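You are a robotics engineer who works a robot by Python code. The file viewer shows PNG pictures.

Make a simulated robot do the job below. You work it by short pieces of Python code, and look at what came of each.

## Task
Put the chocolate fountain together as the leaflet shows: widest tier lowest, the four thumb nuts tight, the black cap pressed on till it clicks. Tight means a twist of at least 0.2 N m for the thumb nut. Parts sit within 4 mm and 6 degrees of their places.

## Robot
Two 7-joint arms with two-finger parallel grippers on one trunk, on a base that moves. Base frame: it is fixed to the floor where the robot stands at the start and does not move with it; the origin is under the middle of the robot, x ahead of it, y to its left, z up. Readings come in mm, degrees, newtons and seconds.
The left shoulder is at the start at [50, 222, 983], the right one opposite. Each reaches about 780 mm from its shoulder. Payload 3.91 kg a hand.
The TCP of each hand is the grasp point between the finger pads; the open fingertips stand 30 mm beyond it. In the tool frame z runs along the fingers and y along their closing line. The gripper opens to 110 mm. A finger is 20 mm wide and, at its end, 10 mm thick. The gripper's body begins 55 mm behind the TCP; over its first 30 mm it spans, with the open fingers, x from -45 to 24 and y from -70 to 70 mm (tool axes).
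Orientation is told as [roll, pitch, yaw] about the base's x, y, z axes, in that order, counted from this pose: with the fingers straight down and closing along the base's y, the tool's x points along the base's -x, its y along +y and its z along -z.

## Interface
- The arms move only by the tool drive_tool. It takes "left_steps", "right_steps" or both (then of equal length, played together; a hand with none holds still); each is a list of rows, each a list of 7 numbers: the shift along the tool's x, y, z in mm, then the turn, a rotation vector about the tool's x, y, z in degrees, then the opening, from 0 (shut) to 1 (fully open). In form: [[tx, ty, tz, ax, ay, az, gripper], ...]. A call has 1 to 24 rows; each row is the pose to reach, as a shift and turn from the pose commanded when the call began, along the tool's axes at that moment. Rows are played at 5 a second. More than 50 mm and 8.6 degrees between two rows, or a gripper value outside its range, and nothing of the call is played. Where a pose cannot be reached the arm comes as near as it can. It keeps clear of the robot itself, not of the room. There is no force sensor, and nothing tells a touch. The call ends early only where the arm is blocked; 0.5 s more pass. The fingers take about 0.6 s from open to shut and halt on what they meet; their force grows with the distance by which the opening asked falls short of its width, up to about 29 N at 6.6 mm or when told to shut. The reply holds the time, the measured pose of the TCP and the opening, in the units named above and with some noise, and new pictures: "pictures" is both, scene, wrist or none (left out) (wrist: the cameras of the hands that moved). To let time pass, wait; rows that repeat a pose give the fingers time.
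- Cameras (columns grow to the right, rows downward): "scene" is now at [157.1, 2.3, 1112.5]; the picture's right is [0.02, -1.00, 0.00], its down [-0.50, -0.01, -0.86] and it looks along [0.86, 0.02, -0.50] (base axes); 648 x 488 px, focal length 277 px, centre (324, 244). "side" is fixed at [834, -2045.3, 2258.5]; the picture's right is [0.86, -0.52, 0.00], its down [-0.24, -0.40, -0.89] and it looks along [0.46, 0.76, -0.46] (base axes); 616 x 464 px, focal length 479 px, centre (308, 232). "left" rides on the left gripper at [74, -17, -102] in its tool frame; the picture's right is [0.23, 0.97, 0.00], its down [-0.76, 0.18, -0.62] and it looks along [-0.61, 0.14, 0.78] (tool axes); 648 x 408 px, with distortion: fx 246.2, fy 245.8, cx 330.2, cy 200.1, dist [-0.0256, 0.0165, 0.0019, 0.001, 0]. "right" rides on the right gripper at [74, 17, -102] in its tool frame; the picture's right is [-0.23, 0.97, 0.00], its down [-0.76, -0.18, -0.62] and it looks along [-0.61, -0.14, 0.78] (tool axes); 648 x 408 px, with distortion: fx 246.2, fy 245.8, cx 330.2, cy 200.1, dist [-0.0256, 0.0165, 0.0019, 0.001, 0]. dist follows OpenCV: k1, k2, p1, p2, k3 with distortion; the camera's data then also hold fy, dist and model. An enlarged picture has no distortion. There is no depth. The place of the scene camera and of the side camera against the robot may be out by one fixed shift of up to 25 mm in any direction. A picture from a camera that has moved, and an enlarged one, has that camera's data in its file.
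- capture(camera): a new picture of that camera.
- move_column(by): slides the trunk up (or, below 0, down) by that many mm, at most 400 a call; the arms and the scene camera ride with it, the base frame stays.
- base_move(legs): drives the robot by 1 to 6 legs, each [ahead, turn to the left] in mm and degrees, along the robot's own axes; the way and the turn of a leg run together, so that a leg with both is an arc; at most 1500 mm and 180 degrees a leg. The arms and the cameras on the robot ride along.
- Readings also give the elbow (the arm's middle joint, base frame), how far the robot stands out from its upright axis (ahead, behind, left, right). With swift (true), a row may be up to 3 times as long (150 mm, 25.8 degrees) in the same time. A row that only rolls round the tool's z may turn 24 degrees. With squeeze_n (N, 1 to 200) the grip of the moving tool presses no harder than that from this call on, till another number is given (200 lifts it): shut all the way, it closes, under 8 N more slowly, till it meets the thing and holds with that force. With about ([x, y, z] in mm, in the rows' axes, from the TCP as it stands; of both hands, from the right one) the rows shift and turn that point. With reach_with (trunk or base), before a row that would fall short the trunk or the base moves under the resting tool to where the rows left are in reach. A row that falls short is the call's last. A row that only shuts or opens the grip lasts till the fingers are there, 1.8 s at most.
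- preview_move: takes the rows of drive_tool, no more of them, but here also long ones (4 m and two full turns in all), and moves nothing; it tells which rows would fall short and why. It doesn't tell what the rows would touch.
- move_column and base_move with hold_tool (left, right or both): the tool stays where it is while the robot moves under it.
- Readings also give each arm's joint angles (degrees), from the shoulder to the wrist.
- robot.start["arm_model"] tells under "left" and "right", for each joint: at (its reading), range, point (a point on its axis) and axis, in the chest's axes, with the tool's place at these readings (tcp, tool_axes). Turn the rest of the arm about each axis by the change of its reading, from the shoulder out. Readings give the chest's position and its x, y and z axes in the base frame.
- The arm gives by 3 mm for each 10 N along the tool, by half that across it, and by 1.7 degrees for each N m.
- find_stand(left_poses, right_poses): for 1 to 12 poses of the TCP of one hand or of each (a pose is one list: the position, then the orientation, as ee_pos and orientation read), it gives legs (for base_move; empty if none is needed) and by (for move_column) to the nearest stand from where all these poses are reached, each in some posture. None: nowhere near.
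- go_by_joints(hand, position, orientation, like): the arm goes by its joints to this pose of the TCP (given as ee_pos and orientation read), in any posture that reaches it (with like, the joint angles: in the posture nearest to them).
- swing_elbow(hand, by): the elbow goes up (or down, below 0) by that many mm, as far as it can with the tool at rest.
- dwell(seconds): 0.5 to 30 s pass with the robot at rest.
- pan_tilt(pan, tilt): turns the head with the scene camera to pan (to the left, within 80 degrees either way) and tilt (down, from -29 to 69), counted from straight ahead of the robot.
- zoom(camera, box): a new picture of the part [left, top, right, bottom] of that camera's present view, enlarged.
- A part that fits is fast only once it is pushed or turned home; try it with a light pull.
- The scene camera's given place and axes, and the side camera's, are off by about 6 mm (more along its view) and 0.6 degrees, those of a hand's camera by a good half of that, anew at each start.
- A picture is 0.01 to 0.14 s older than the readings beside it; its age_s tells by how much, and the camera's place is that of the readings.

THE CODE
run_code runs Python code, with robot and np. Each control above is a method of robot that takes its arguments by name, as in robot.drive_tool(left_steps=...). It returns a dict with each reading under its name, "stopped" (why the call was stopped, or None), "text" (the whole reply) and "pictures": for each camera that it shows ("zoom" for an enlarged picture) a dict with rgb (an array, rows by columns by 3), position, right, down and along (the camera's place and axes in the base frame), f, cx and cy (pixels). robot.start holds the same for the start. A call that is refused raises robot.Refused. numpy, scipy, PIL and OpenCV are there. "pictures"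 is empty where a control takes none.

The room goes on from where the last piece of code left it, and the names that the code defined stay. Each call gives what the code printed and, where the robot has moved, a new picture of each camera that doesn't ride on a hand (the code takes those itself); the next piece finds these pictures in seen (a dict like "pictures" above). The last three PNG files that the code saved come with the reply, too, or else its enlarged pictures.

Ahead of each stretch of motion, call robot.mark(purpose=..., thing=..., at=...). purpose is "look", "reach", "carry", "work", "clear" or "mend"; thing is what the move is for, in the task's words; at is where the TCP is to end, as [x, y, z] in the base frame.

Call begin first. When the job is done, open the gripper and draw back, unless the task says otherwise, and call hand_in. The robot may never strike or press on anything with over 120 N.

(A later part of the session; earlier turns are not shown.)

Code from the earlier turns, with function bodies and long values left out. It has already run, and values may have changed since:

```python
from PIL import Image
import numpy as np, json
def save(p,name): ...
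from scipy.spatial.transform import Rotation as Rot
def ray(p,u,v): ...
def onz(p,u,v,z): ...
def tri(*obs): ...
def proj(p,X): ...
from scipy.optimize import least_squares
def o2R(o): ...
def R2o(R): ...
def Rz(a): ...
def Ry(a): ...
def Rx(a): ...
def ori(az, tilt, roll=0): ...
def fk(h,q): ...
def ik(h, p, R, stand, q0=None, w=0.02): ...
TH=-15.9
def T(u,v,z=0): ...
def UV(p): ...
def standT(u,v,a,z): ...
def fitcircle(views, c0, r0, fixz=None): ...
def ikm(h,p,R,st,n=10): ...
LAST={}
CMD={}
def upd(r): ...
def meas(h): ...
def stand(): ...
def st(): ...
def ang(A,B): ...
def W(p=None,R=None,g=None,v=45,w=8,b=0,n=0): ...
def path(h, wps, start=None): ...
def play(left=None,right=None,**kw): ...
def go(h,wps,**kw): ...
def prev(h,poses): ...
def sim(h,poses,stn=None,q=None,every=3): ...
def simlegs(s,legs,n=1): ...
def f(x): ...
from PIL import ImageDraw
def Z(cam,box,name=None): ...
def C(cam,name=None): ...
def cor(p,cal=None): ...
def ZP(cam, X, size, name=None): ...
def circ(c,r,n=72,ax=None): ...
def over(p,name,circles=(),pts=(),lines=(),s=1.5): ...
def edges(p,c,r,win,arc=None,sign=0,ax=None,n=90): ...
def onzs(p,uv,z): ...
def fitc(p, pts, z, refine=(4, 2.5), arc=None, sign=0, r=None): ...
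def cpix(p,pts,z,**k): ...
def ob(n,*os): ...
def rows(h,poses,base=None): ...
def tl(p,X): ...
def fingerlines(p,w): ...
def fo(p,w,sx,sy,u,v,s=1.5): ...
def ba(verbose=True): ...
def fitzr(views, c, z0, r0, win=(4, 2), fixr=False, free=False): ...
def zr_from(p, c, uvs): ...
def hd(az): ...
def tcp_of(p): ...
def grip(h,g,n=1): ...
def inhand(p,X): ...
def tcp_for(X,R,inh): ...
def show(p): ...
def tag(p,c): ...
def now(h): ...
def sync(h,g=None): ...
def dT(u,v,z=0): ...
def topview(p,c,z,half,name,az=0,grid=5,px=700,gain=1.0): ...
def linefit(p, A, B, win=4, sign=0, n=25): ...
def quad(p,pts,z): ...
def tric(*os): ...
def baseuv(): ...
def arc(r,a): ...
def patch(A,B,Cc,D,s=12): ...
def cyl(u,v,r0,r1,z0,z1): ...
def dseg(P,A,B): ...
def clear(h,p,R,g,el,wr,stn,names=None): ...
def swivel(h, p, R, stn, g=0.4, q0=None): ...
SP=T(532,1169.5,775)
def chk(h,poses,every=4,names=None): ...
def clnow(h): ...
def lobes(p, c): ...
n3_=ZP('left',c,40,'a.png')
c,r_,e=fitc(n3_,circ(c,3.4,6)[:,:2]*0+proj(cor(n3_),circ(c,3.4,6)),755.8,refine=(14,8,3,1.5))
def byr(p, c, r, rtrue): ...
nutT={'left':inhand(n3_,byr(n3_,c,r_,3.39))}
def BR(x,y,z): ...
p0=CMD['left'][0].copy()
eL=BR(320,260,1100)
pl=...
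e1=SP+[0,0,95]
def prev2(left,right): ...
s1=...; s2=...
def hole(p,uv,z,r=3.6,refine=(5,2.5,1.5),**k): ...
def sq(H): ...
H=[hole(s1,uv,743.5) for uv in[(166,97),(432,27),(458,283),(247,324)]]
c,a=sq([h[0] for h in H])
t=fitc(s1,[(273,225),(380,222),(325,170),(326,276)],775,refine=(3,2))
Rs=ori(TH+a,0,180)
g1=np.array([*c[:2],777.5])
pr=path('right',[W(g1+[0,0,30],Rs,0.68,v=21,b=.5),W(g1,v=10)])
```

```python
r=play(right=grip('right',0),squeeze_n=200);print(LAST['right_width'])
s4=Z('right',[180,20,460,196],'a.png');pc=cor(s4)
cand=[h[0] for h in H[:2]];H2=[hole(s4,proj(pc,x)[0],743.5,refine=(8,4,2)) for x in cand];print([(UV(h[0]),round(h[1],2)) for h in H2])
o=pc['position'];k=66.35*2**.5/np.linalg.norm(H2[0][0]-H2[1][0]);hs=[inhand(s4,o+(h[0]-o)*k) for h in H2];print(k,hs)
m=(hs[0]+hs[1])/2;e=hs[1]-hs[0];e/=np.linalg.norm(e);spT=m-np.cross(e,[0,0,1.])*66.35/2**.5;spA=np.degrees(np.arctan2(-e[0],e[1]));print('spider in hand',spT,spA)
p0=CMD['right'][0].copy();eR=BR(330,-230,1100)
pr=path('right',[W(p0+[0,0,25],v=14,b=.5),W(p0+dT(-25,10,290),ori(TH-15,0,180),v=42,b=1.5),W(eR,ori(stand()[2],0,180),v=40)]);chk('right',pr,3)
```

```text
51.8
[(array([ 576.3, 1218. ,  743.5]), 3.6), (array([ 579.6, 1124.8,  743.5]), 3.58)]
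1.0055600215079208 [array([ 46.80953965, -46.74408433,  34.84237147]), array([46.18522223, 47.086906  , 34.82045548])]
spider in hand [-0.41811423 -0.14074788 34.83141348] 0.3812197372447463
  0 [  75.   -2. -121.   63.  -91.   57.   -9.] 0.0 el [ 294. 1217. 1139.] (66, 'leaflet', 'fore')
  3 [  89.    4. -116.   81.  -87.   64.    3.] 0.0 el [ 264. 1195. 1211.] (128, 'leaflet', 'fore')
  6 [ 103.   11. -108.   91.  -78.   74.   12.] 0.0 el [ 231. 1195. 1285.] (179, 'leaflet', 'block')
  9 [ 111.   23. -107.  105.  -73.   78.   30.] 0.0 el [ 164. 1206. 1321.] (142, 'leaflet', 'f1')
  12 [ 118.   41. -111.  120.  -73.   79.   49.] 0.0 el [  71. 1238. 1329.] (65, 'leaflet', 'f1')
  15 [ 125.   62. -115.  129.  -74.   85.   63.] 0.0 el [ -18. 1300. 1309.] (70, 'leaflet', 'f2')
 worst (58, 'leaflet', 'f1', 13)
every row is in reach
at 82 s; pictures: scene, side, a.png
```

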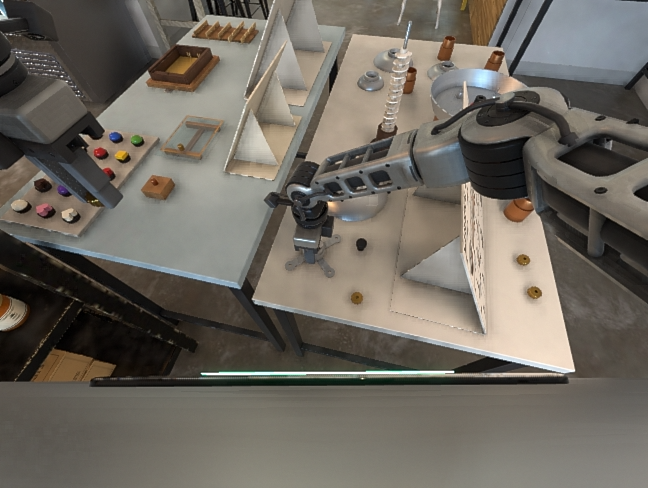

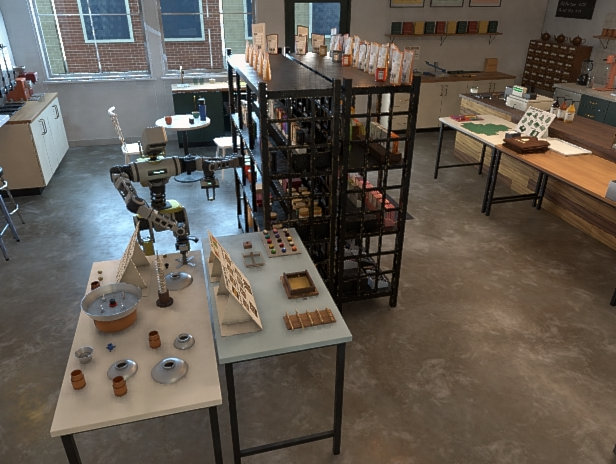

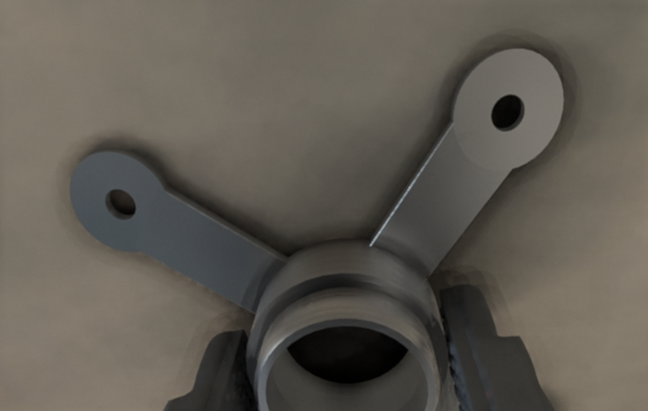

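```python
eR=BR(355,20,1095)
pr=path('right',[W(p0+[0,0,25],v=14,b=.5),W(p0+dT(0,10,150),ori(TH-25,0,180),v=36,b=1.5),W(eR,ori(stand()[2],0,180),v=36)]);chk('right',pr,3)
robot.mark(purpose='carry',thing='spider',at=T(178,620,1095).round().tolist())
r=play(right=pr);st()
b=baseuv()
def homelegs(b,vt=600):
    l=[arc(-110,-b[2])];s=simlegs(b,l)[-1];l+=[[-(s[0]-22),0],arc(-400,90)];s=simlegs(b,l)[-1];l+=[[-(s[1]-(vt-95)),0],arc(95,-90)]
    return [[float(a),float(c)] for a,c in l]
legs=homelegs(b);print(legs,simlegs(b,legs).round())
if not r['stopped']:
    r=upd(robot.base_move(legs=legs));sync('left');sync('right');st();print(baseuv())
```

```text
0 [  75.   -2. -121.   63.  -91.   57.   -9.] 0.0 el [ 294. 1217. 1139.] (66, 'leaflet', 'fore')
  3 [  87.    2. -117.   78.  -87.   63.   15.] 0.0 el [ 275. 1198. 1203.] (123, 'leaflet', 'fore')
  6 [  99.    6. -113.   91.  -81.   69.   43.] 0.0 el [ 254. 1195. 1263.] (171, 'leaflet', 'body')
  9 [ 109.    9. -108.  100.  -73.   72.   70.] 0.0 el [ 237. 1204. 1317.] (175, 'leaflet', 'body')
  11 [ 116.   11. -105.  104.  -67.   75.   86.] 0.0 el [ 226. 1217. 1351.] (199, 'leaflet', 'f1')
 worst (66, 'leaflet', 'fore', 0)
every row is in reach
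left [1720.0, 627.9, 1097.6] uv [ 732.4 1334.6] [0.5, 0.1, 72.4] w 24.3 q [91.6, 71.5, -77.0, 130.7, -79.8, 100.2, 45.1] elb [ 925. 1541. 1232.] dev [ 2.2 -1.  -2.4] [ 0.1  0.5 -0. ]
right [1476.7, 603.4, 1096.3] uv [ 505.1 1244.4] [0.0, 0.1, 87.4] w 51.8 q [115.7, 11.0, -104.6, 103.9, -67.2, 75.9, 86.8] elb [ 221. 1215. 1347.] dev [-0.7 -0.6  1.3] [-0.1  0.  -0. ]
t 84.5 base [1472.6, 958.0, -92.6] chest [1473.1, 959.1, 1224.5] head [0.0, 57.9]
[[-147.25342899076156, 76.69999999999999], [-274.9503239945203, 0.0], [-628.3185307179587, 90.0], [-763.9945289093084, 0.0], [149.22565104551518, -90.0]] [[ 297. 1669.    0.]
 [  22. 1669.    0.]
 [-378. 1269.   90.]
 [-378.  505.   90.]
 [-283.  600.    0.]]
left [957.8, 367.7, 1097.4] uv [ 70.6 875.5] [0.1, 0.0, 150.6] w 24.3 q [91.5, 71.3, -76.9, 130.8, -80.0, 100.4, 44.8] elb [ -98. 1105. 1232.] dev [-0.1 -2.1 -0.3] [ 0.1  0.1 -0.1]
right [932.5, 125.0, 1094.9] uv [112.8 635.2] [0.0, 0.5, 166.5] w 51.8 q [115.7, 11.0, -104.7, 104.1, -67.6, 75.7, 86.9] elb [  87.  355. 1348.] dev [ 0.1 -0.6  1.7] [-0.2 -0.1  0.2]
t 101.2 base [583.0, 192.0, -13.7] chest [584.5, 190.4, 1224.4] head [0.0, 57.9]
[-241.7  603.9    2.2]
at 101 s; pictures: scene, side
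```

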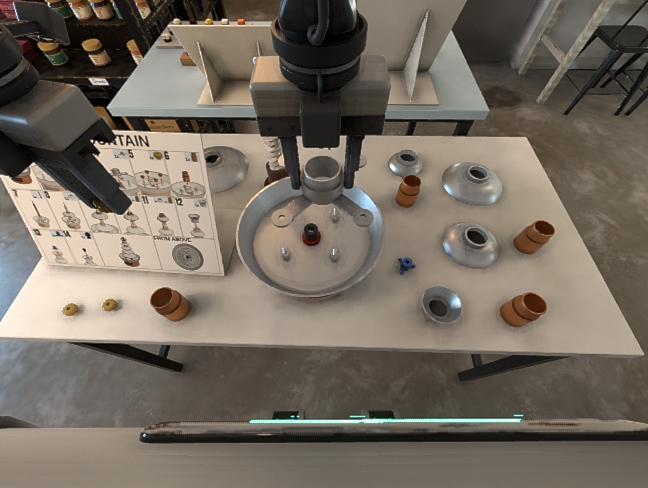

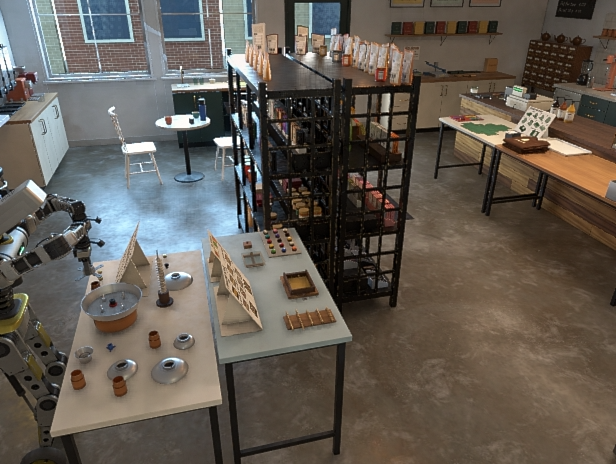

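```python
AX=T(177.5,663.2,0);Rs=ori(TH+0.1+spA,0,180);e1=tcp_for([*AX[:2],905],Rs,spT)
pr=path('right',[W(e1+[0,0,35],Rs,v=32,b=1),W(e1,v=14)]);chk('right',pr,0)
robot.mark(purpose='carry',thing='spider',at=e1.round().tolist())
r=play(right=pr);st()
s5=Z('right',[180,20,460,196],'a.png');s6=ZP('scene',[*AX[:2],885],150,'b.png');s7=ZP('side',[*AX[:2],885],100,'c.png')
```

```text
6 [  97.    1. -117.   83.  -79.   65.   80.] 0.0 el [ 115.  408. 1250.] (108, 'bowl', 'f2')
 worst (108, 'bowl', 'f2', 6)
every row is in reach
left [958.0, 367.3, 1097.4] uv [ 70.9 875.2] [0.1, 0.0, 150.6] w 24.3 q [91.5, 71.3, -77.0, 130.8, -80.0, 100.4, 44.8] elb [ -98. 1105. 1232.] dev [ 0.1 -2.5 -0.3] [ 0.1  0.1 -0.1]
right [1003.0, 132.6, 941.7] uv [178.5 661.8] [0.3, -0.2, 164.6] w 51.8 q [96.4, 0.6, -116.1, 82.4, -79.3, 65.6, 79.6] elb [ 113.  407. 1247.] dev [ 0.2 -1.4  1.9] [-0.2  0.3  0. ]
t 103.1 base [583.0, 191.9, -13.7] chest [584.7, 190.1, 1224.4] head [0.0, 57.9]
at 103 s; pictures: scene, side, a.png, b.png, c.png
```

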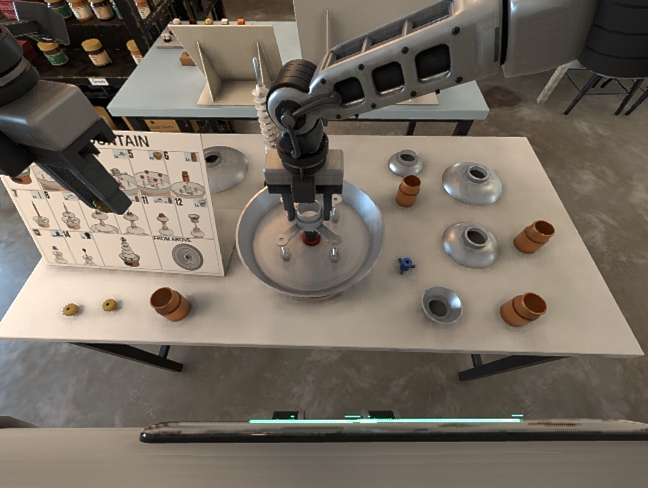

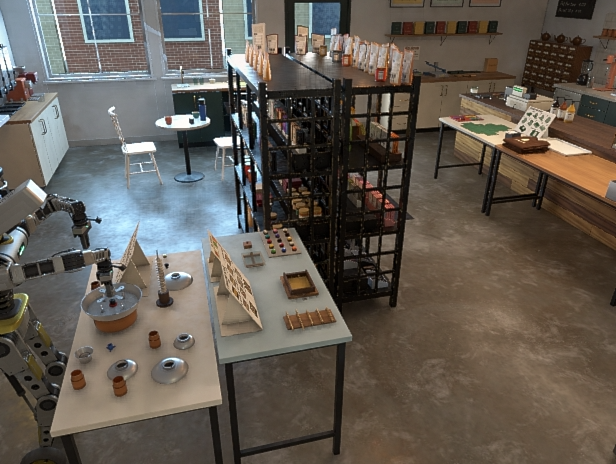

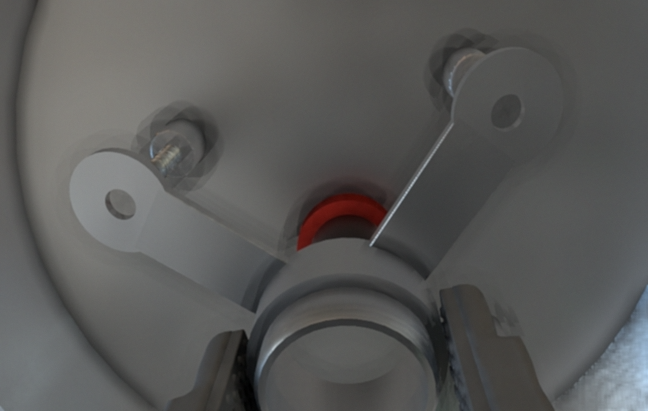

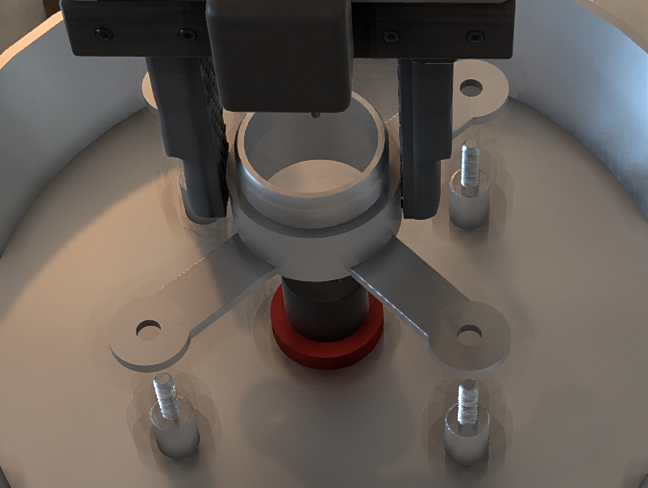

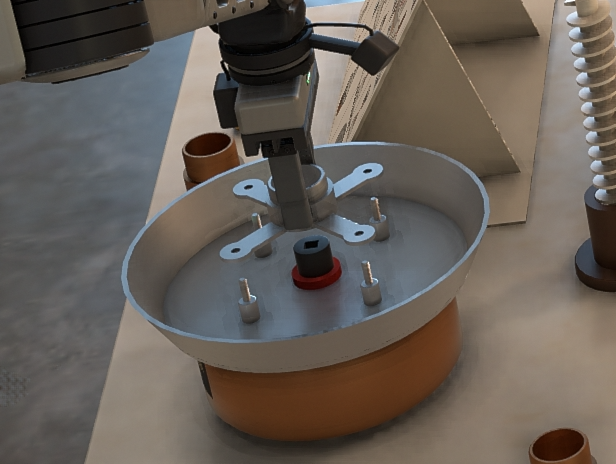

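```python
a,R=s5['tcp'];print('spider by grip',UV(a+R@spT))
rr=fitc(s5,[(299,245),(345,204),(380,214),(315,216)],848,arc=[(200,310)],refine=(4,2),r=19);print('ring (hand)',UV(rr[0]),rr[2])
rr=fitc(s5,[(312,240),(347,215),(376,226)],848,arc=[(215,310)],refine=(4,2),r=12.5);print('ring in (hand)',UV(rr[0]),rr[2])
def crop(p,c,half,k=8):
    u,v=[int(round(x)) for x in c];im=Image.fromarray(p['rgb']).crop((u-half,v-half,u+half,v+half)).resize((2*half*k,)*2,Image.BICUBIC);d=ImageDraw.Draw(im)
    x,y=(c[0]-u+half)*k,(c[1]-v+half)*k
    for dx,dy in((1,0),(0,1)): d.line([x-6*dx,y-6*dy,x+6*dx,y+6*dy],fill=(255,0,255))
    return np.array(im)
def sheet(items,name,half=14,k=8,cols=4):
    ims=[crop(p,(u,v),half,k) for p,u,v in items];ims+=[ims[0]*0]*(-len(ims)%cols)
    Image.fromarray(np.vstack([np.hstack(ims[i:i+cols]) for i in range(0,len(ims),cols)])).save(name)
hS=[(s6,148.5,329.5),(s6,469,334.5),(s6,470.5,87.5)];hD=[(s7,248.5,187.5),(s7,235.5,250),(s7,359,233)]
tS=[(s6,163.5,378),(s6,468.5,384),(s6,471,144)];tD=[(s7,255.5,214),(s7,243,280),(s7,366,263)]
sheet(hS+hD+tS+tD,'a.png',cols=6,half=14,k=7)
```

```text
spider by grip [177.  662.9 906.5]
ring (hand) [177. 663. 848.] 0.054644556324213056
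ring in (hand) [178.6 662.3 848. ] 0.04740972922866149
at 103 s; pictures: a.png
```

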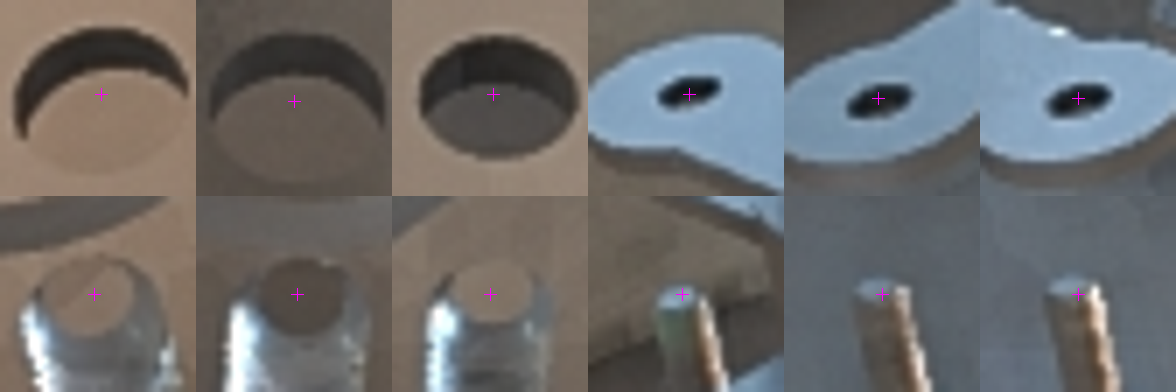

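```python
hS=[(s6,148.5,330.5),(s6,469.6,335.4),(s6,471.4,87.9)];hD=[(s7,248.5,187.2),(s7,235.6,250.4),(s7,359.1,233.3)]
tS=[(s6,162.5,378.4),(s6,469.2,384.4),(s6,471.4,143.6)];tD=[(s7,255.2,214.6),(s7,242.4,279.4),(s7,364.6,262.6)]
for i in range(3):
    h_=tric(hS[i],hD[i]);t_=tric(tS[i],tD[i]);print('stud - hole',(Rz(TH).T@(t_-h_)).round(2))
```

```text
tri [130.5 710.7 906.1] [0.1, 0.1]
  tri [130.7 710.4 878.8] [0.1, 0.1]
stud - hole [  0.21  -0.36 -27.3 ]
  tri [130.5 617.5 906.7] [0.0, 0.0]
  tri [130.7 616.9 878.8] [0.0, 0.0]
stud - hole [  0.16  -0.58 -27.9 ]
  tri [224.1 617.6 906.6] [0.1, 0.1]
  tri [223.8 616.8 878.6] [0.3, 0.3]
stud - hole [ -0.29  -0.81 -28.  ]
at 103 s; pictures: none, as the robot has not moved
```

```python
sync('right');p0=CMD['right'][0].copy()
robot.mark(purpose='carry',thing='spider',at=(p0+dT(0,-.6,-45)).round().tolist())
r=go('right',[W(p0+dT(0,-.6,-20),v=10,b=.5),W(p0+dT(0,-.6,-30),v=3.4)]);st()
s5=Z('right',[180,20,460,196],'a.png');s6=ZP('scene',[*AX[:2],875],150,'b.png')
```

```text
left [958.1, 367.3, 1097.3] uv [ 71.  875.2] [0.1, 0.0, 150.6] w 24.3 q [91.5, 71.3, -77.0, 130.8, -80.0, 100.4, 44.8] elb [ -98. 1105. 1232.] dev [ 0.2 -2.5 -0.4] [ 0.1  0.1 -0.1]
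right [1002.7, 132.1, 911.7] uv [178.4 661.3] [0.3, -0.2, 164.6] w 51.8 q [93.0, -0.2, -118.2, 80.5, -81.6, 63.1, 79.5] elb [ 116.  408. 1229.] dev [ 0.6 -1.1  0.4] [-0.2  0.1 -0. ]
t 104.5 base [583.1, 191.9, -13.7] chest [584.8, 190.1, 1224.4] head [0.0, 57.9]
at 105 s; pictures: scene, side, a.png, b.png
```

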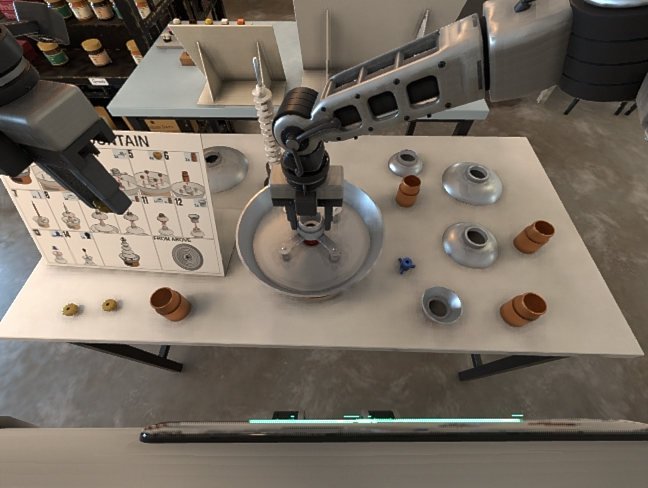

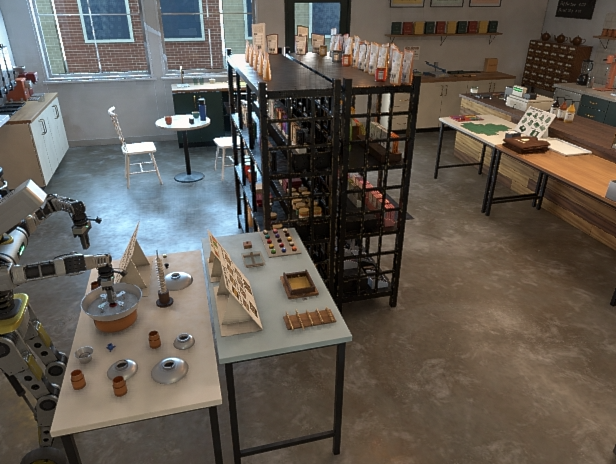

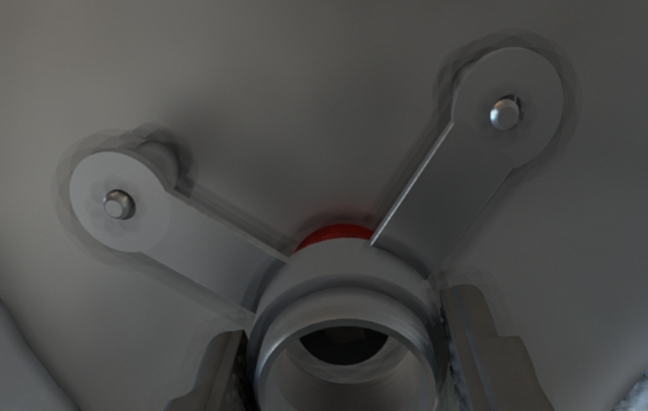

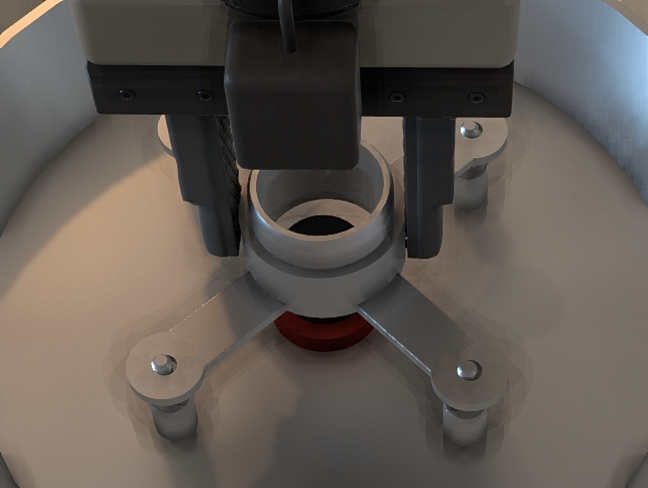

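```python
p0=CMD['right'][0].copy()
r=go('right',[W(p0+dT(0,.3,-12),v=6,b=.5),W(p0+dT(0,.3,-16.5),v=2.3)]);st()
s5=Z('right',[180,20,460,196],'a.png');s6=ZP('scene',[*AX[:2],870],150,'b.png');s7=ZP('side',[*AX[:2],875],100,'c.png')
a,R=s5['tcp'];print('plate top',UV(a+R@spT),'dev',(a-CMD['right'][0]).round(2))
```

```text
left [957.7, 367.2, 1097.6] uv [ 70.7 875. ] [0.1, 0.0, 150.6] w 24.3 q [91.5, 71.3, -77.0, 130.8, -80.0, 100.4, 44.8] elb [ -98. 1105. 1232.] dev [-0.2 -2.6 -0.1] [ 0.1  0.1 -0.1]
right [1002.9, 131.6, 895.9] uv [178.7 660.8] [0.2, -0.2, 164.6] w 51.8 q [91.2, -0.8, -119.0, 78.9, -82.6, 62.0, 79.1] elb [ 115.  418. 1218.] dev [ 0.7 -1.9  1.1] [-0.1  0.1 -0. ]
t 105.5 base [583.0, 191.9, -13.7] chest [584.3, 190.1, 1224.6] head [0.0, 57.9]
plate top [177.3 661.9 861.5] dev [ 0.13 -0.83  1.49]
at 106 s; pictures: scene, side, a.png, b.png, c.png
```

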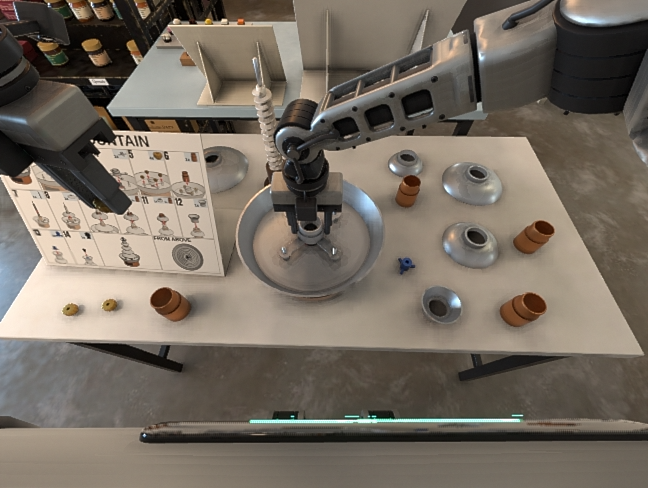

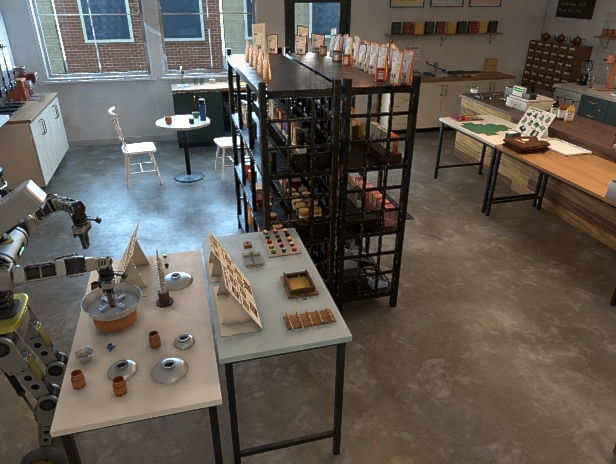

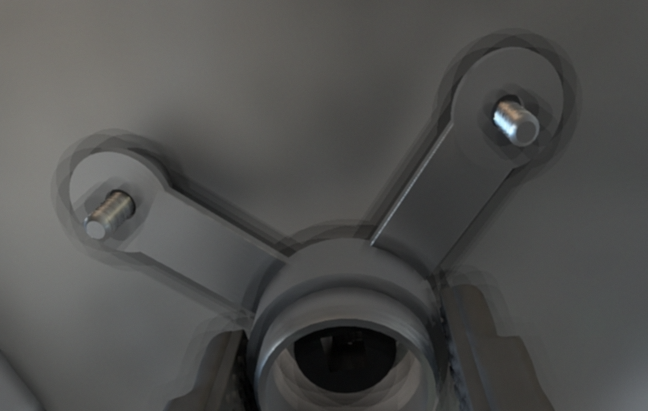

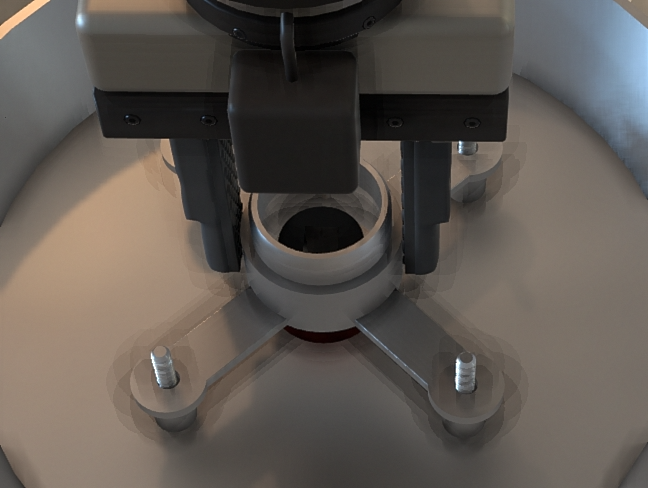

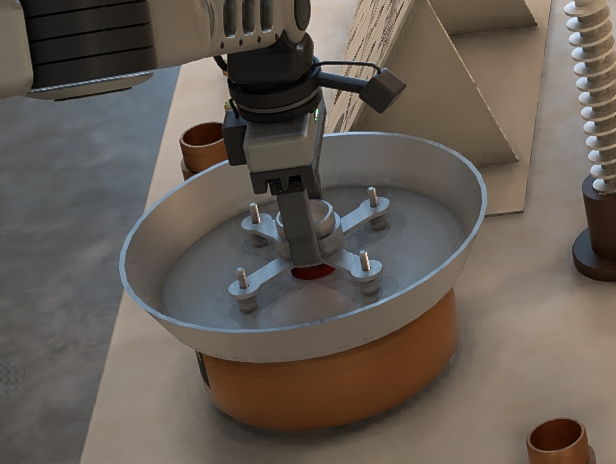

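```python
AX=T(177.3,663.6,0);hs_=66/2**.5
STUD={n:AX+Rz(TH+0.05)@[a*hs_,b*hs_,878.8] for n,(a,b) in dict(FL=(-1,1),FR=(-1,-1),BL=(1,1),BR=(1,-1)).items()}
def az_for_j7(h,p,j7,q0=None):
    best=None
    q,e,el,wr=ik(h,p,ori(TH,0,180),stand(),q0 if q0 is not None else LAST[h+'_joint angles'],w=.01)
    return (j7-q[6]) if h=='left' else -(j7-q[6]),q
p0=CMD['right'][0].copy();eR=T(110,330,1090)
robot.mark(purpose='clear',thing='spider',at=eR.round().tolist())
play(right=[(p0+[0,0,1.5],CMD['right'][1],0.6)]*2)
pr=path('right',[W(p0+[0,0,30],v=15,b=.5),W(p0+dT(0,-10,100),v=40,b=1),W(eR,ori(TH,10,180),0.5,v=45)])
NH=15.6
e1=STUD['FL']+[0,0,22+NH+nutT['left'][2]];az,q=az_for_j7('left',e1,160);print(az,q)
Rn=ori(TH+az,0,180);e1=tcp_for(STUD['FL']+[0,0,22+NH],Rn,nutT['left'])
pl=path('left',[W(n=2),W(e1+dT(-5,15,45),ori(TH+az-8,0,180),v=32,b=1),W(e1,Rn,v=15)]);chk('left',pl,5)
if prev2(pl,pr):
    robot.mark(purpose='carry',thing='thumb nut',at=e1.round().tolist())
    r=play(left=pl,right=pr);st()
    Lp=C('left','a.png');m1=ZP('left',STUD['FL']+[0,0,15],60,'b.png');m2=ZP('scene',STUD['FL']+[0,0,10],60,'c.png')
```

```text
84.0 [  73.   34.  -90.  112. -107.   87.   76.]
  0 [ 91.  72. -77. 131. -80. 100.  44.] 0.0 el [ -97. 1107. 1232.] (202, 'leaflet', 'cam')
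  5 [ 87.  60. -82. 129. -88.  95.  86.] 0.0 el [ -40. 1079. 1218.] (149, 'bowl', 'f1')
  10 [ 81.  44. -87. 121. -97.  91. 133.] 0.0 el [  19. 1028. 1192.] (96, 'bowl', 'f2')
  15 [  76.   35.  -91.  113. -104.   87.  158.] 0.0 el [  44.  990. 1160.] (65, 'bowl', 'f2')
  16 [  74.   34.  -91.  112. -106.   85.  160.] 0.0 el [  45.  985. 1155.] (62, 'bowl', 'f2')
 worst (62, 'bowl', 'f2', 16)
left hand would fall short: row 13, 14, 15, 16, 17 (row 13: the arm would meet the other arm; short by 18.0 mm and 9.0 degrees; the last pose is in reach with the trunk moved by -150.0 mm; with reach_with the robot looks for a place from which the rows are in reach)
every row is in reach
left [970.3, 188.8, 935.2] uv [131.7 706.9] [0.2, 0.0, -111.9] w 24.3 q [73.2, 33.2, -90.4, 111.4, -106.9, 86.2, 160.6] elb [  41.  981. 1149.] dev [ 0.1 -4.1 -1.4] [-0.1 -0.2 -0. ]
right [845.3, -167.9, 1089.6] uv [109.2 329.6] [-0.1, 10.3, 164.1] w 54.4 q [130.8, 76.2, -121.8, 133.4, -86.4, 84.1, 57.1] elb [ -98.  102. 1275.] dev [-0.9 -0.1 -0.4] [ 0.  -0.3  0. ]
t 109.8 base [583.1, 191.9, -13.7] chest [584.4, 190.0, 1225.2] head [0.0, 57.9]
at 110 s; pictures: scene, side, a.png, b.png, c.png
```

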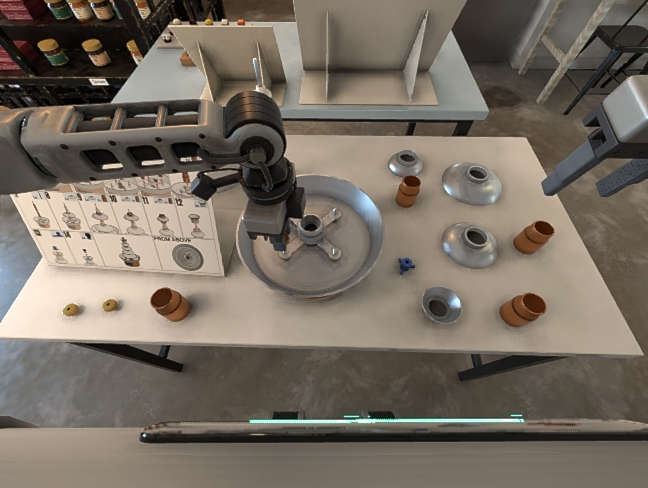

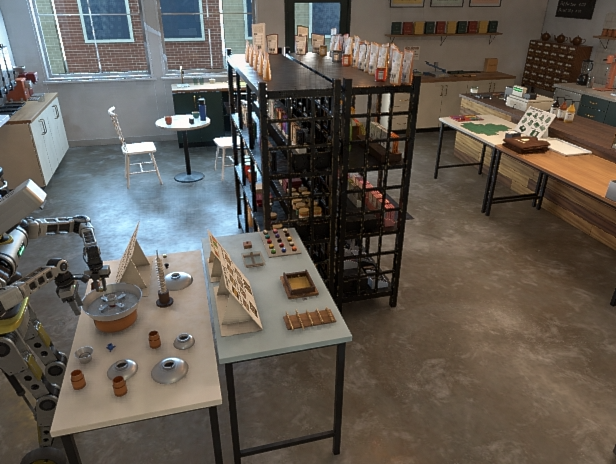

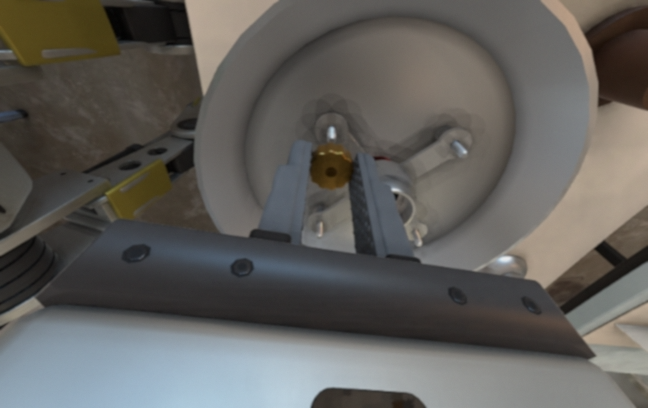

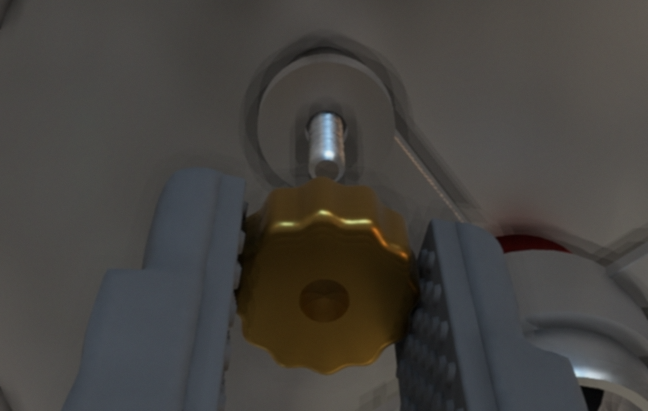

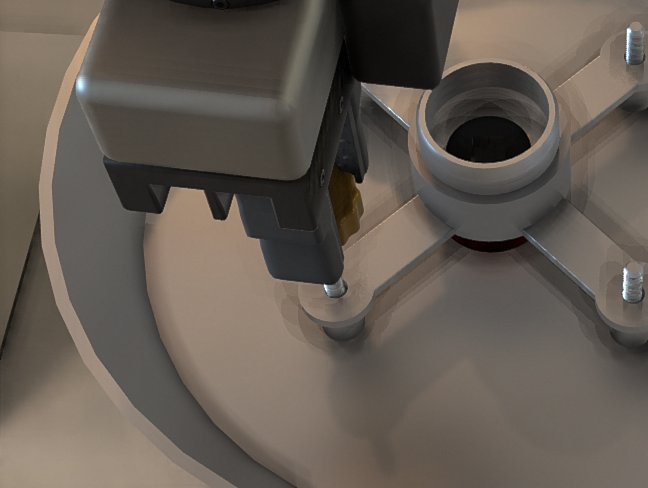

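```python
zs_={n:ZP('left',STUD[n],20) for n in STUD}
sheet([(zs_[n],*proj(cor(zs_[n]),STUD[n])[0]) for n in STUD],'a.png',half=40,k=4,cols=4)
for n in STUD: print(n,proj(cor(zs_[n]),STUD[n])[0].round(1))
```

```text
FL [324.1 206.4]
FR [324.8 204.7]
BL [322.9 206.1]
BR [322.7 205.2]
at 110 s; pictures: a.png
```

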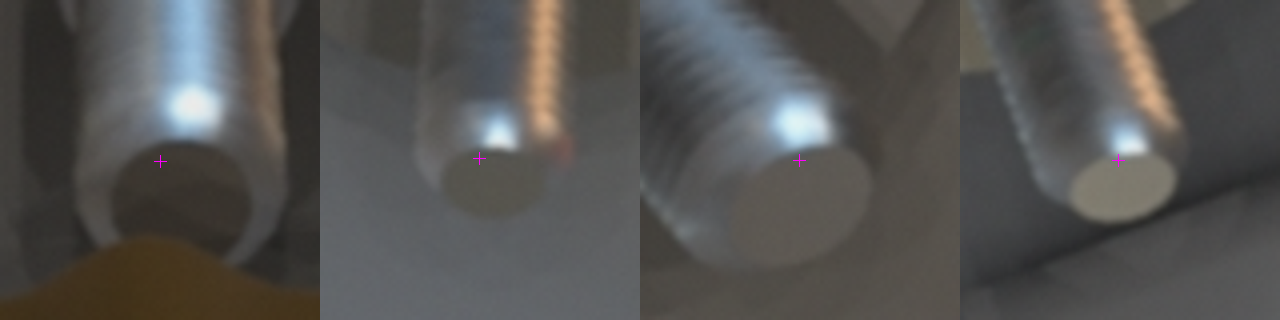

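```python
def loc(obs_,rs=0.2):
    # obs_: (pic,u,v,X), all pictures of one hand at one stand; returns corrected TCP pose and a function that corrects pictures
    a,R=obs_[0][0]['tcp']
    def fix(p,x):
        q=dict(cor(p));Q=Rot.from_rotvec(np.radians(x[3:])).as_matrix();q['position']=a+Q@(q['position']-a)+x[:3]
        for k in('right','down','along'): q[k]=Q@q[k]
        q['tcp']=(a+x[:3],Q@R);return q
    def f(x):
        out=[]
        for p,u,v,X in obs_:
            q=fix(p,x);out+=list((proj(q,X)[0]-(u,v))*((X-q['position'])@q['along'])/q['f']/0.12)
        return np.r_[out,x[:3]/2,x[3:]/rs]
    s=least_squares(f,np.zeros(6));print('  loc shift',(Rz(TH).T@s.x[:3]).round(2),'rot',s.x[3:].round(2),'res',(s.fun[:-6]*.12).round(2))
    return (a+s.x[:3],Rot.from_rotvec(np.radians(s.x[3:])).as_matrix()@R),(lambda p:fix(p,s.x))
(a,R),fx=loc([(zs_['FL'],329.4,216.9,STUD['FL']),(zs_['FR'],328.8,211.2,STUD['FR']),(zs_['BL'],323.4,217.4,STUD['BL']),(zs_['BR'],324,212.2,STUD['BR'])])
def nutin(p,h):
    a_,R_=p['tcp'];X=a_+R_@nutT[h];c,r_,e=hole(p,proj(cor(p),X)[0],X[2],r=3.39,refine=(8,4,2));v=inhand(p,byr(p,c,r_,3.39));print('  nut in hand',v.round(2),'r',round(r_,3),round(e,3));return v
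mz=ZP('left',m1['tcp'][0]+m1['tcp'][1]@nutT['left'],30);v=nutin(mz,'left');nutin(m1,'left')
X=a+R@nutT['left'];print('nut top',UV(X),'stud - nut',(Rz(TH).T@(STUD['FL']-X)).round(2),'tilt',R[:,2].round(4))
```

```text
loc shift [-0.7   1.18  0.13] rot [0.12 0.03 0.06] res [ 0.01  0.06 -0.04 -0.02  0.02 -0.03  0.01 -0.01]
  nut in hand [-0.16  0.15 19.64] r 3.406 0.01
  nut in hand [-0.54  0.24 20.19] r 3.39 0.015
nut top [130.1 707.7 914.3] stud - nut [  0.52   2.54 -35.53] tilt [ 0.0028  0.0016 -1.    ]
at 110 s; pictures: 267_zoom.png
```

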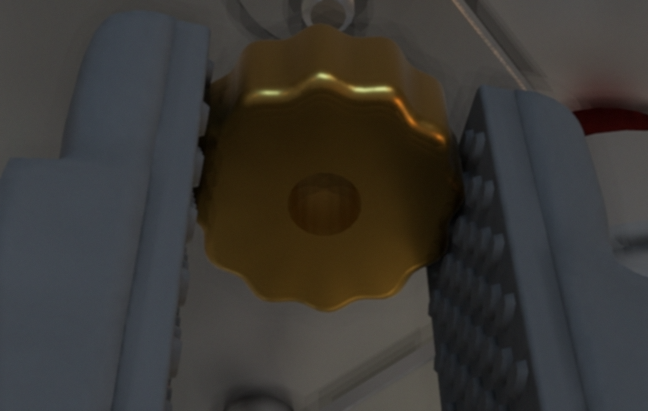

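```python
def rebase(h,pose):
    # let the tracked command start from a pose found in the pictures (free air only)
    CMD[h]=[np.array(pose[0]),np.array(pose[1]),CMD[h][2]]
rebase('left',(a,R));nutT['left']=np.array([-0.45,0.2,20.05])
Rn=ori(TH+84,0,180);def_=tcp_for(STUD['FL']+[0,0,NH],Rn,nutT['left'])
robot.mark(purpose='carry',thing='thumb nut',at=(def_-[0,0,5]).round().tolist())
r=go('left',[W(def_+[0,0,5],Rn,v=8,b=.5),W(def_-[0,0,5],v=3.4)]);st()
def studs(h,names,name='a.png'):
    zz={n:ZP(h,STUD[n],20) for n in names};pp={n:proj(cor(zz[n]),STUD[n])[0] for n in names}
    sheet([(zz[n],*pp[n]) for n in names],name,half=40,k=4,cols=len(names));return zz,pp
zz,pp=studs('left',['FR','BL','BR']);mz=ZP('left',STUD['FL']+[0,0,5],50,'b.png');nutin(mz,'left');m3=ZP('side',STUD['FL'],50,'c.png')
```

```text
left [970.5, 192.0, 912.8] uv [131.  710.1] [-0.2, -0.2, -112.0] w 24.3 q [71.9, 33.2, -92.8, 109.4, -108.4, 83.2, 159.4] elb [  40.  979. 1141.] dev [ 0.4 -0.8  3.4] [-0.1  0.3 -0.1]
right [845.1, -168.0, 1089.8] uv [109.  329.5] [-0.1, 10.3, 164.1] w 54.4 q [130.9, 76.2, -121.8, 133.4, -86.3, 84.2, 57.1] elb [ -97.   98. 1271.] dev [-1.1 -0.2 -0.2] [ 0.  -0.3  0. ]
t 111.3 base [583.0, 191.9, -13.7] chest [582.9, 189.9, 1223.9] head [0.0, 57.9]
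  nut in hand [-0.89  0.33 20.76] r 3.37 0.019
at 111 s; pictures: scene, side, a.png, b.png, c.png
```

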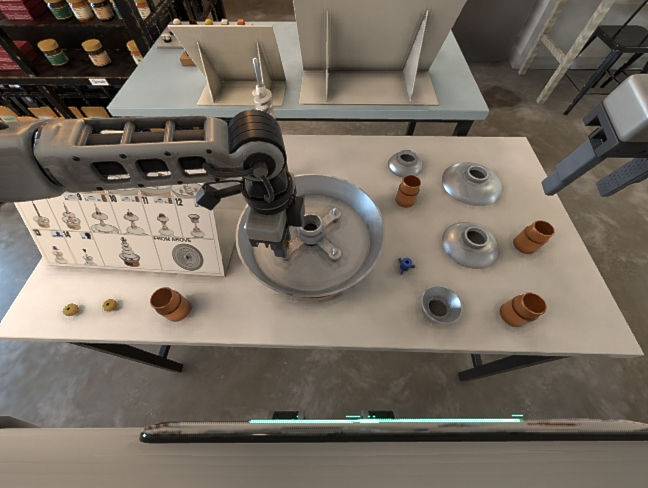

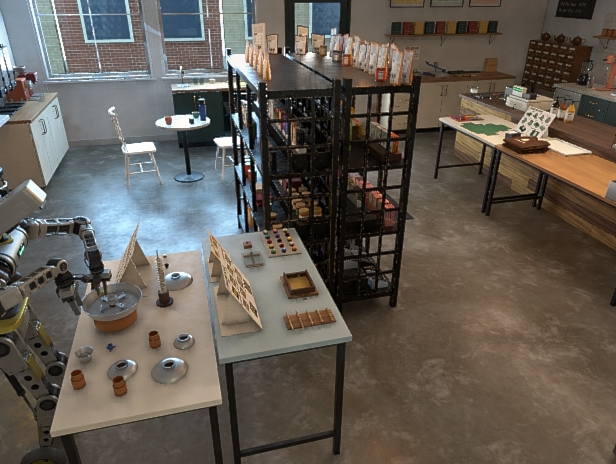

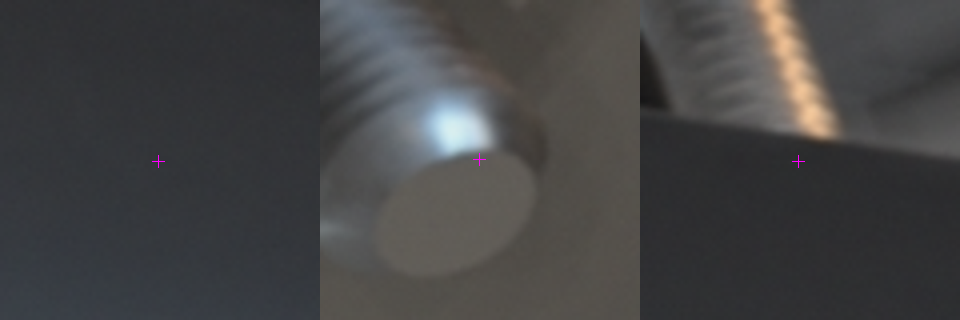

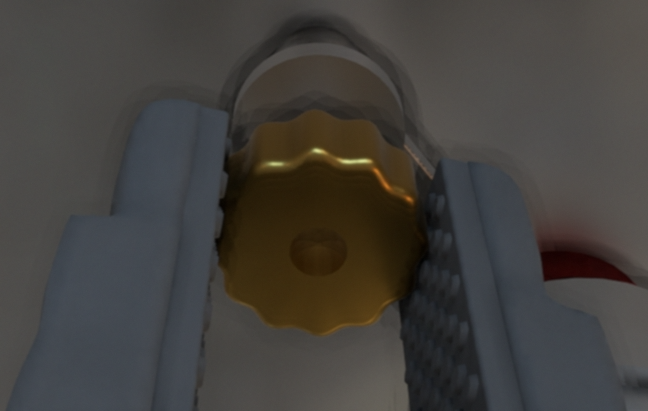

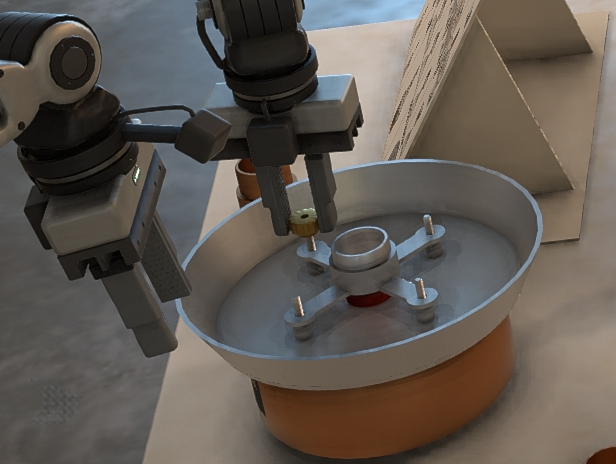

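```python
q1=fx(m1);ZPL=861.8
pad=fitc(q1,[(258,125),(394,125),(326,62),(280,78),(372,78)],ZPL,arc=[(170,10)],refine=(3,2));print('FL pad',UV(pad[0]),pad[1:],(Rz(TH).T@(pad[0]-STUD['FL'])).round(2))
q2=fx(zs_['BL']);over(q2,'a.png',circles=[([*STUD['BL'][:2],ZPL],pad[1])])
p2=fitc(mz,[(235,115),(403,118),(318,55),(265,73),(372,73)],ZPL,arc=[(200,340)],refine=(3,2));print(UV(p2[0]),p2[1:])
over(mz,'b.png',circles=[(p2[0],p2[1])])
E=edges(cor(mz),p2[0],p2[1],2,arc=[(200,340)])
p2=fitc(mz,E,ZPL,arc=[(200,340)],refine=(2,),r=pad[1])
(a,R),fx2=loc([(zz['BL'],*(pp['BL']+[-5,13.75]),STUD['BL']),(mz,*proj(cor(mz),p2[0])[0],pad[0])])
X=a+R@nutT['left'];print('nut top',UV(X),'stud - nut',(Rz(TH).T@(STUD['FL']-X)).round(2),'tcp-cmd',(Rz(TH).T@(a-CMD['left'][0])).round(2))
```

```text
FL pad [130.8 709.9 861.8] (12.014066240972229, 0.027943694320114787) [  0.16  -0.37 -17.  ]
[130.2 708.4 861.8] (12.007259438449339, 0.009069768872356221)
  loc shift [ 0.7   0.89 -1.2 ] rot [0.01 0.03 0.05] res [-0.   -0.02  0.    0.01]
nut top [130.6 710.1 891.7] stud - nut [ -0.02   0.17 -12.89] tcp-cmd [ 0.12 -0.09  2.29]
at 111 s; pictures: a.png, b.png
```

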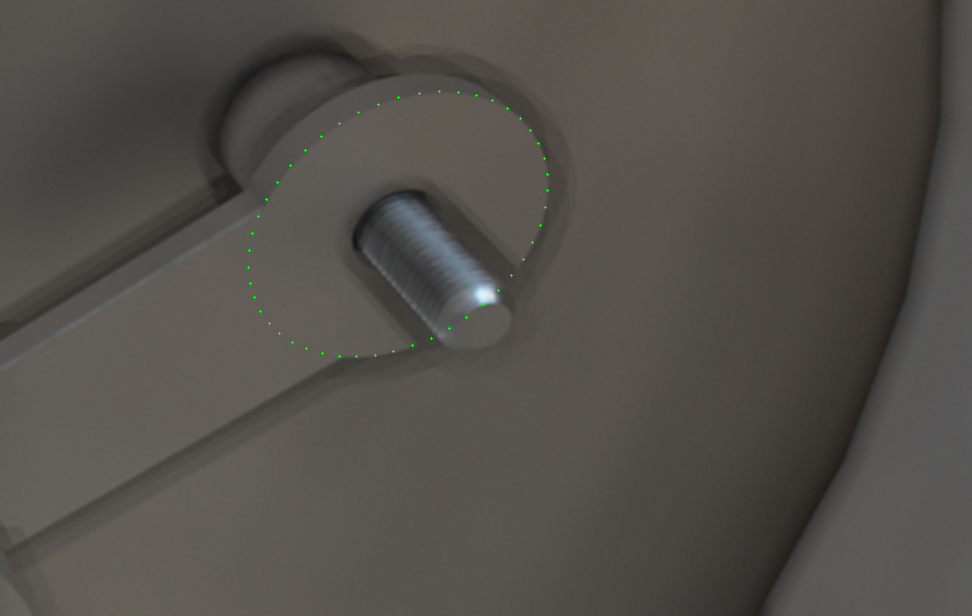

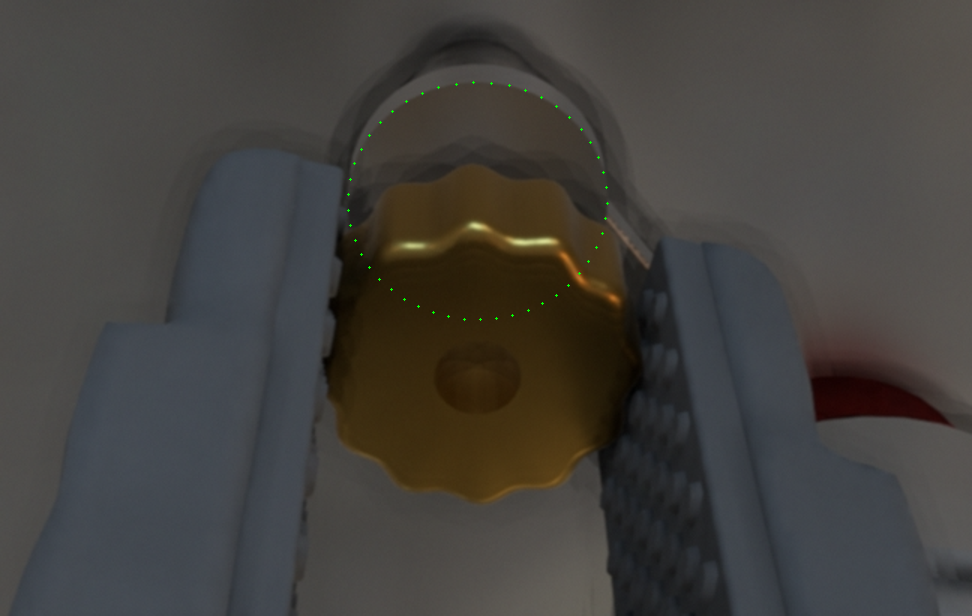

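```python
def turnposes(h,deg,dz,step=22,pt=None,g=None):
    p,R,g0=CMD[h];pt=nutT[h] if pt is None else pt;n=int(np.ceil(abs(deg)/step));X=p+R@pt;out=[]
    for i in range(1,n+1):
        R2=R@Rz(deg*i/n);out.append((X-R2@pt+R[:,2]*dz*i/n,R2,g0 if g is None else g))
    return out
robot.mark(purpose='work',thing='thumb nut',at=CMD['left'][0].round().tolist())
try:
    r=play(left=turnposes('left',174,1.5))
except robot.Refused as e:
    print('refused',e)
st();Lp=C('left','a.png');m3=ZP('side',STUD['FL'],50,'c.png');m2=ZP('scene',STUD['FL']+[0,0,5],60,'b.png');print(Lp['tcp'][0]-CMD['left'][0])
```

```text
left [969.0, 191.5, 910.9] uv [129.7 709.2] [0.3, 0.1, 74.1] w 24.3 q [83.4, 31.4, -106.6, 109.3, -102.1, 73.1, -11.7] elb [  56.  975. 1189.] dev [-1.2 -0.3  3. ] [-0.   0.3 -0. ]
right [845.3, -167.9, 1089.9] uv [109.2 329.6] [-0.1, 10.3, 164.1] w 54.4 q [131.0, 76.2, -121.6, 133.4, -86.1, 84.3, 57.1] elb [ -97.   98. 1271.] dev [-0.9 -0.1 -0.1] [ 0.  -0.3  0. ]
t 113.3 base [583.0, 192.0, -13.7] chest [583.4, 190.1, 1222.0] head [0.0, 57.9]
[ 1.03571604 -0.11305973  2.19515731]
at 113 s; pictures: scene, side, a.png, c.png, b.png
```

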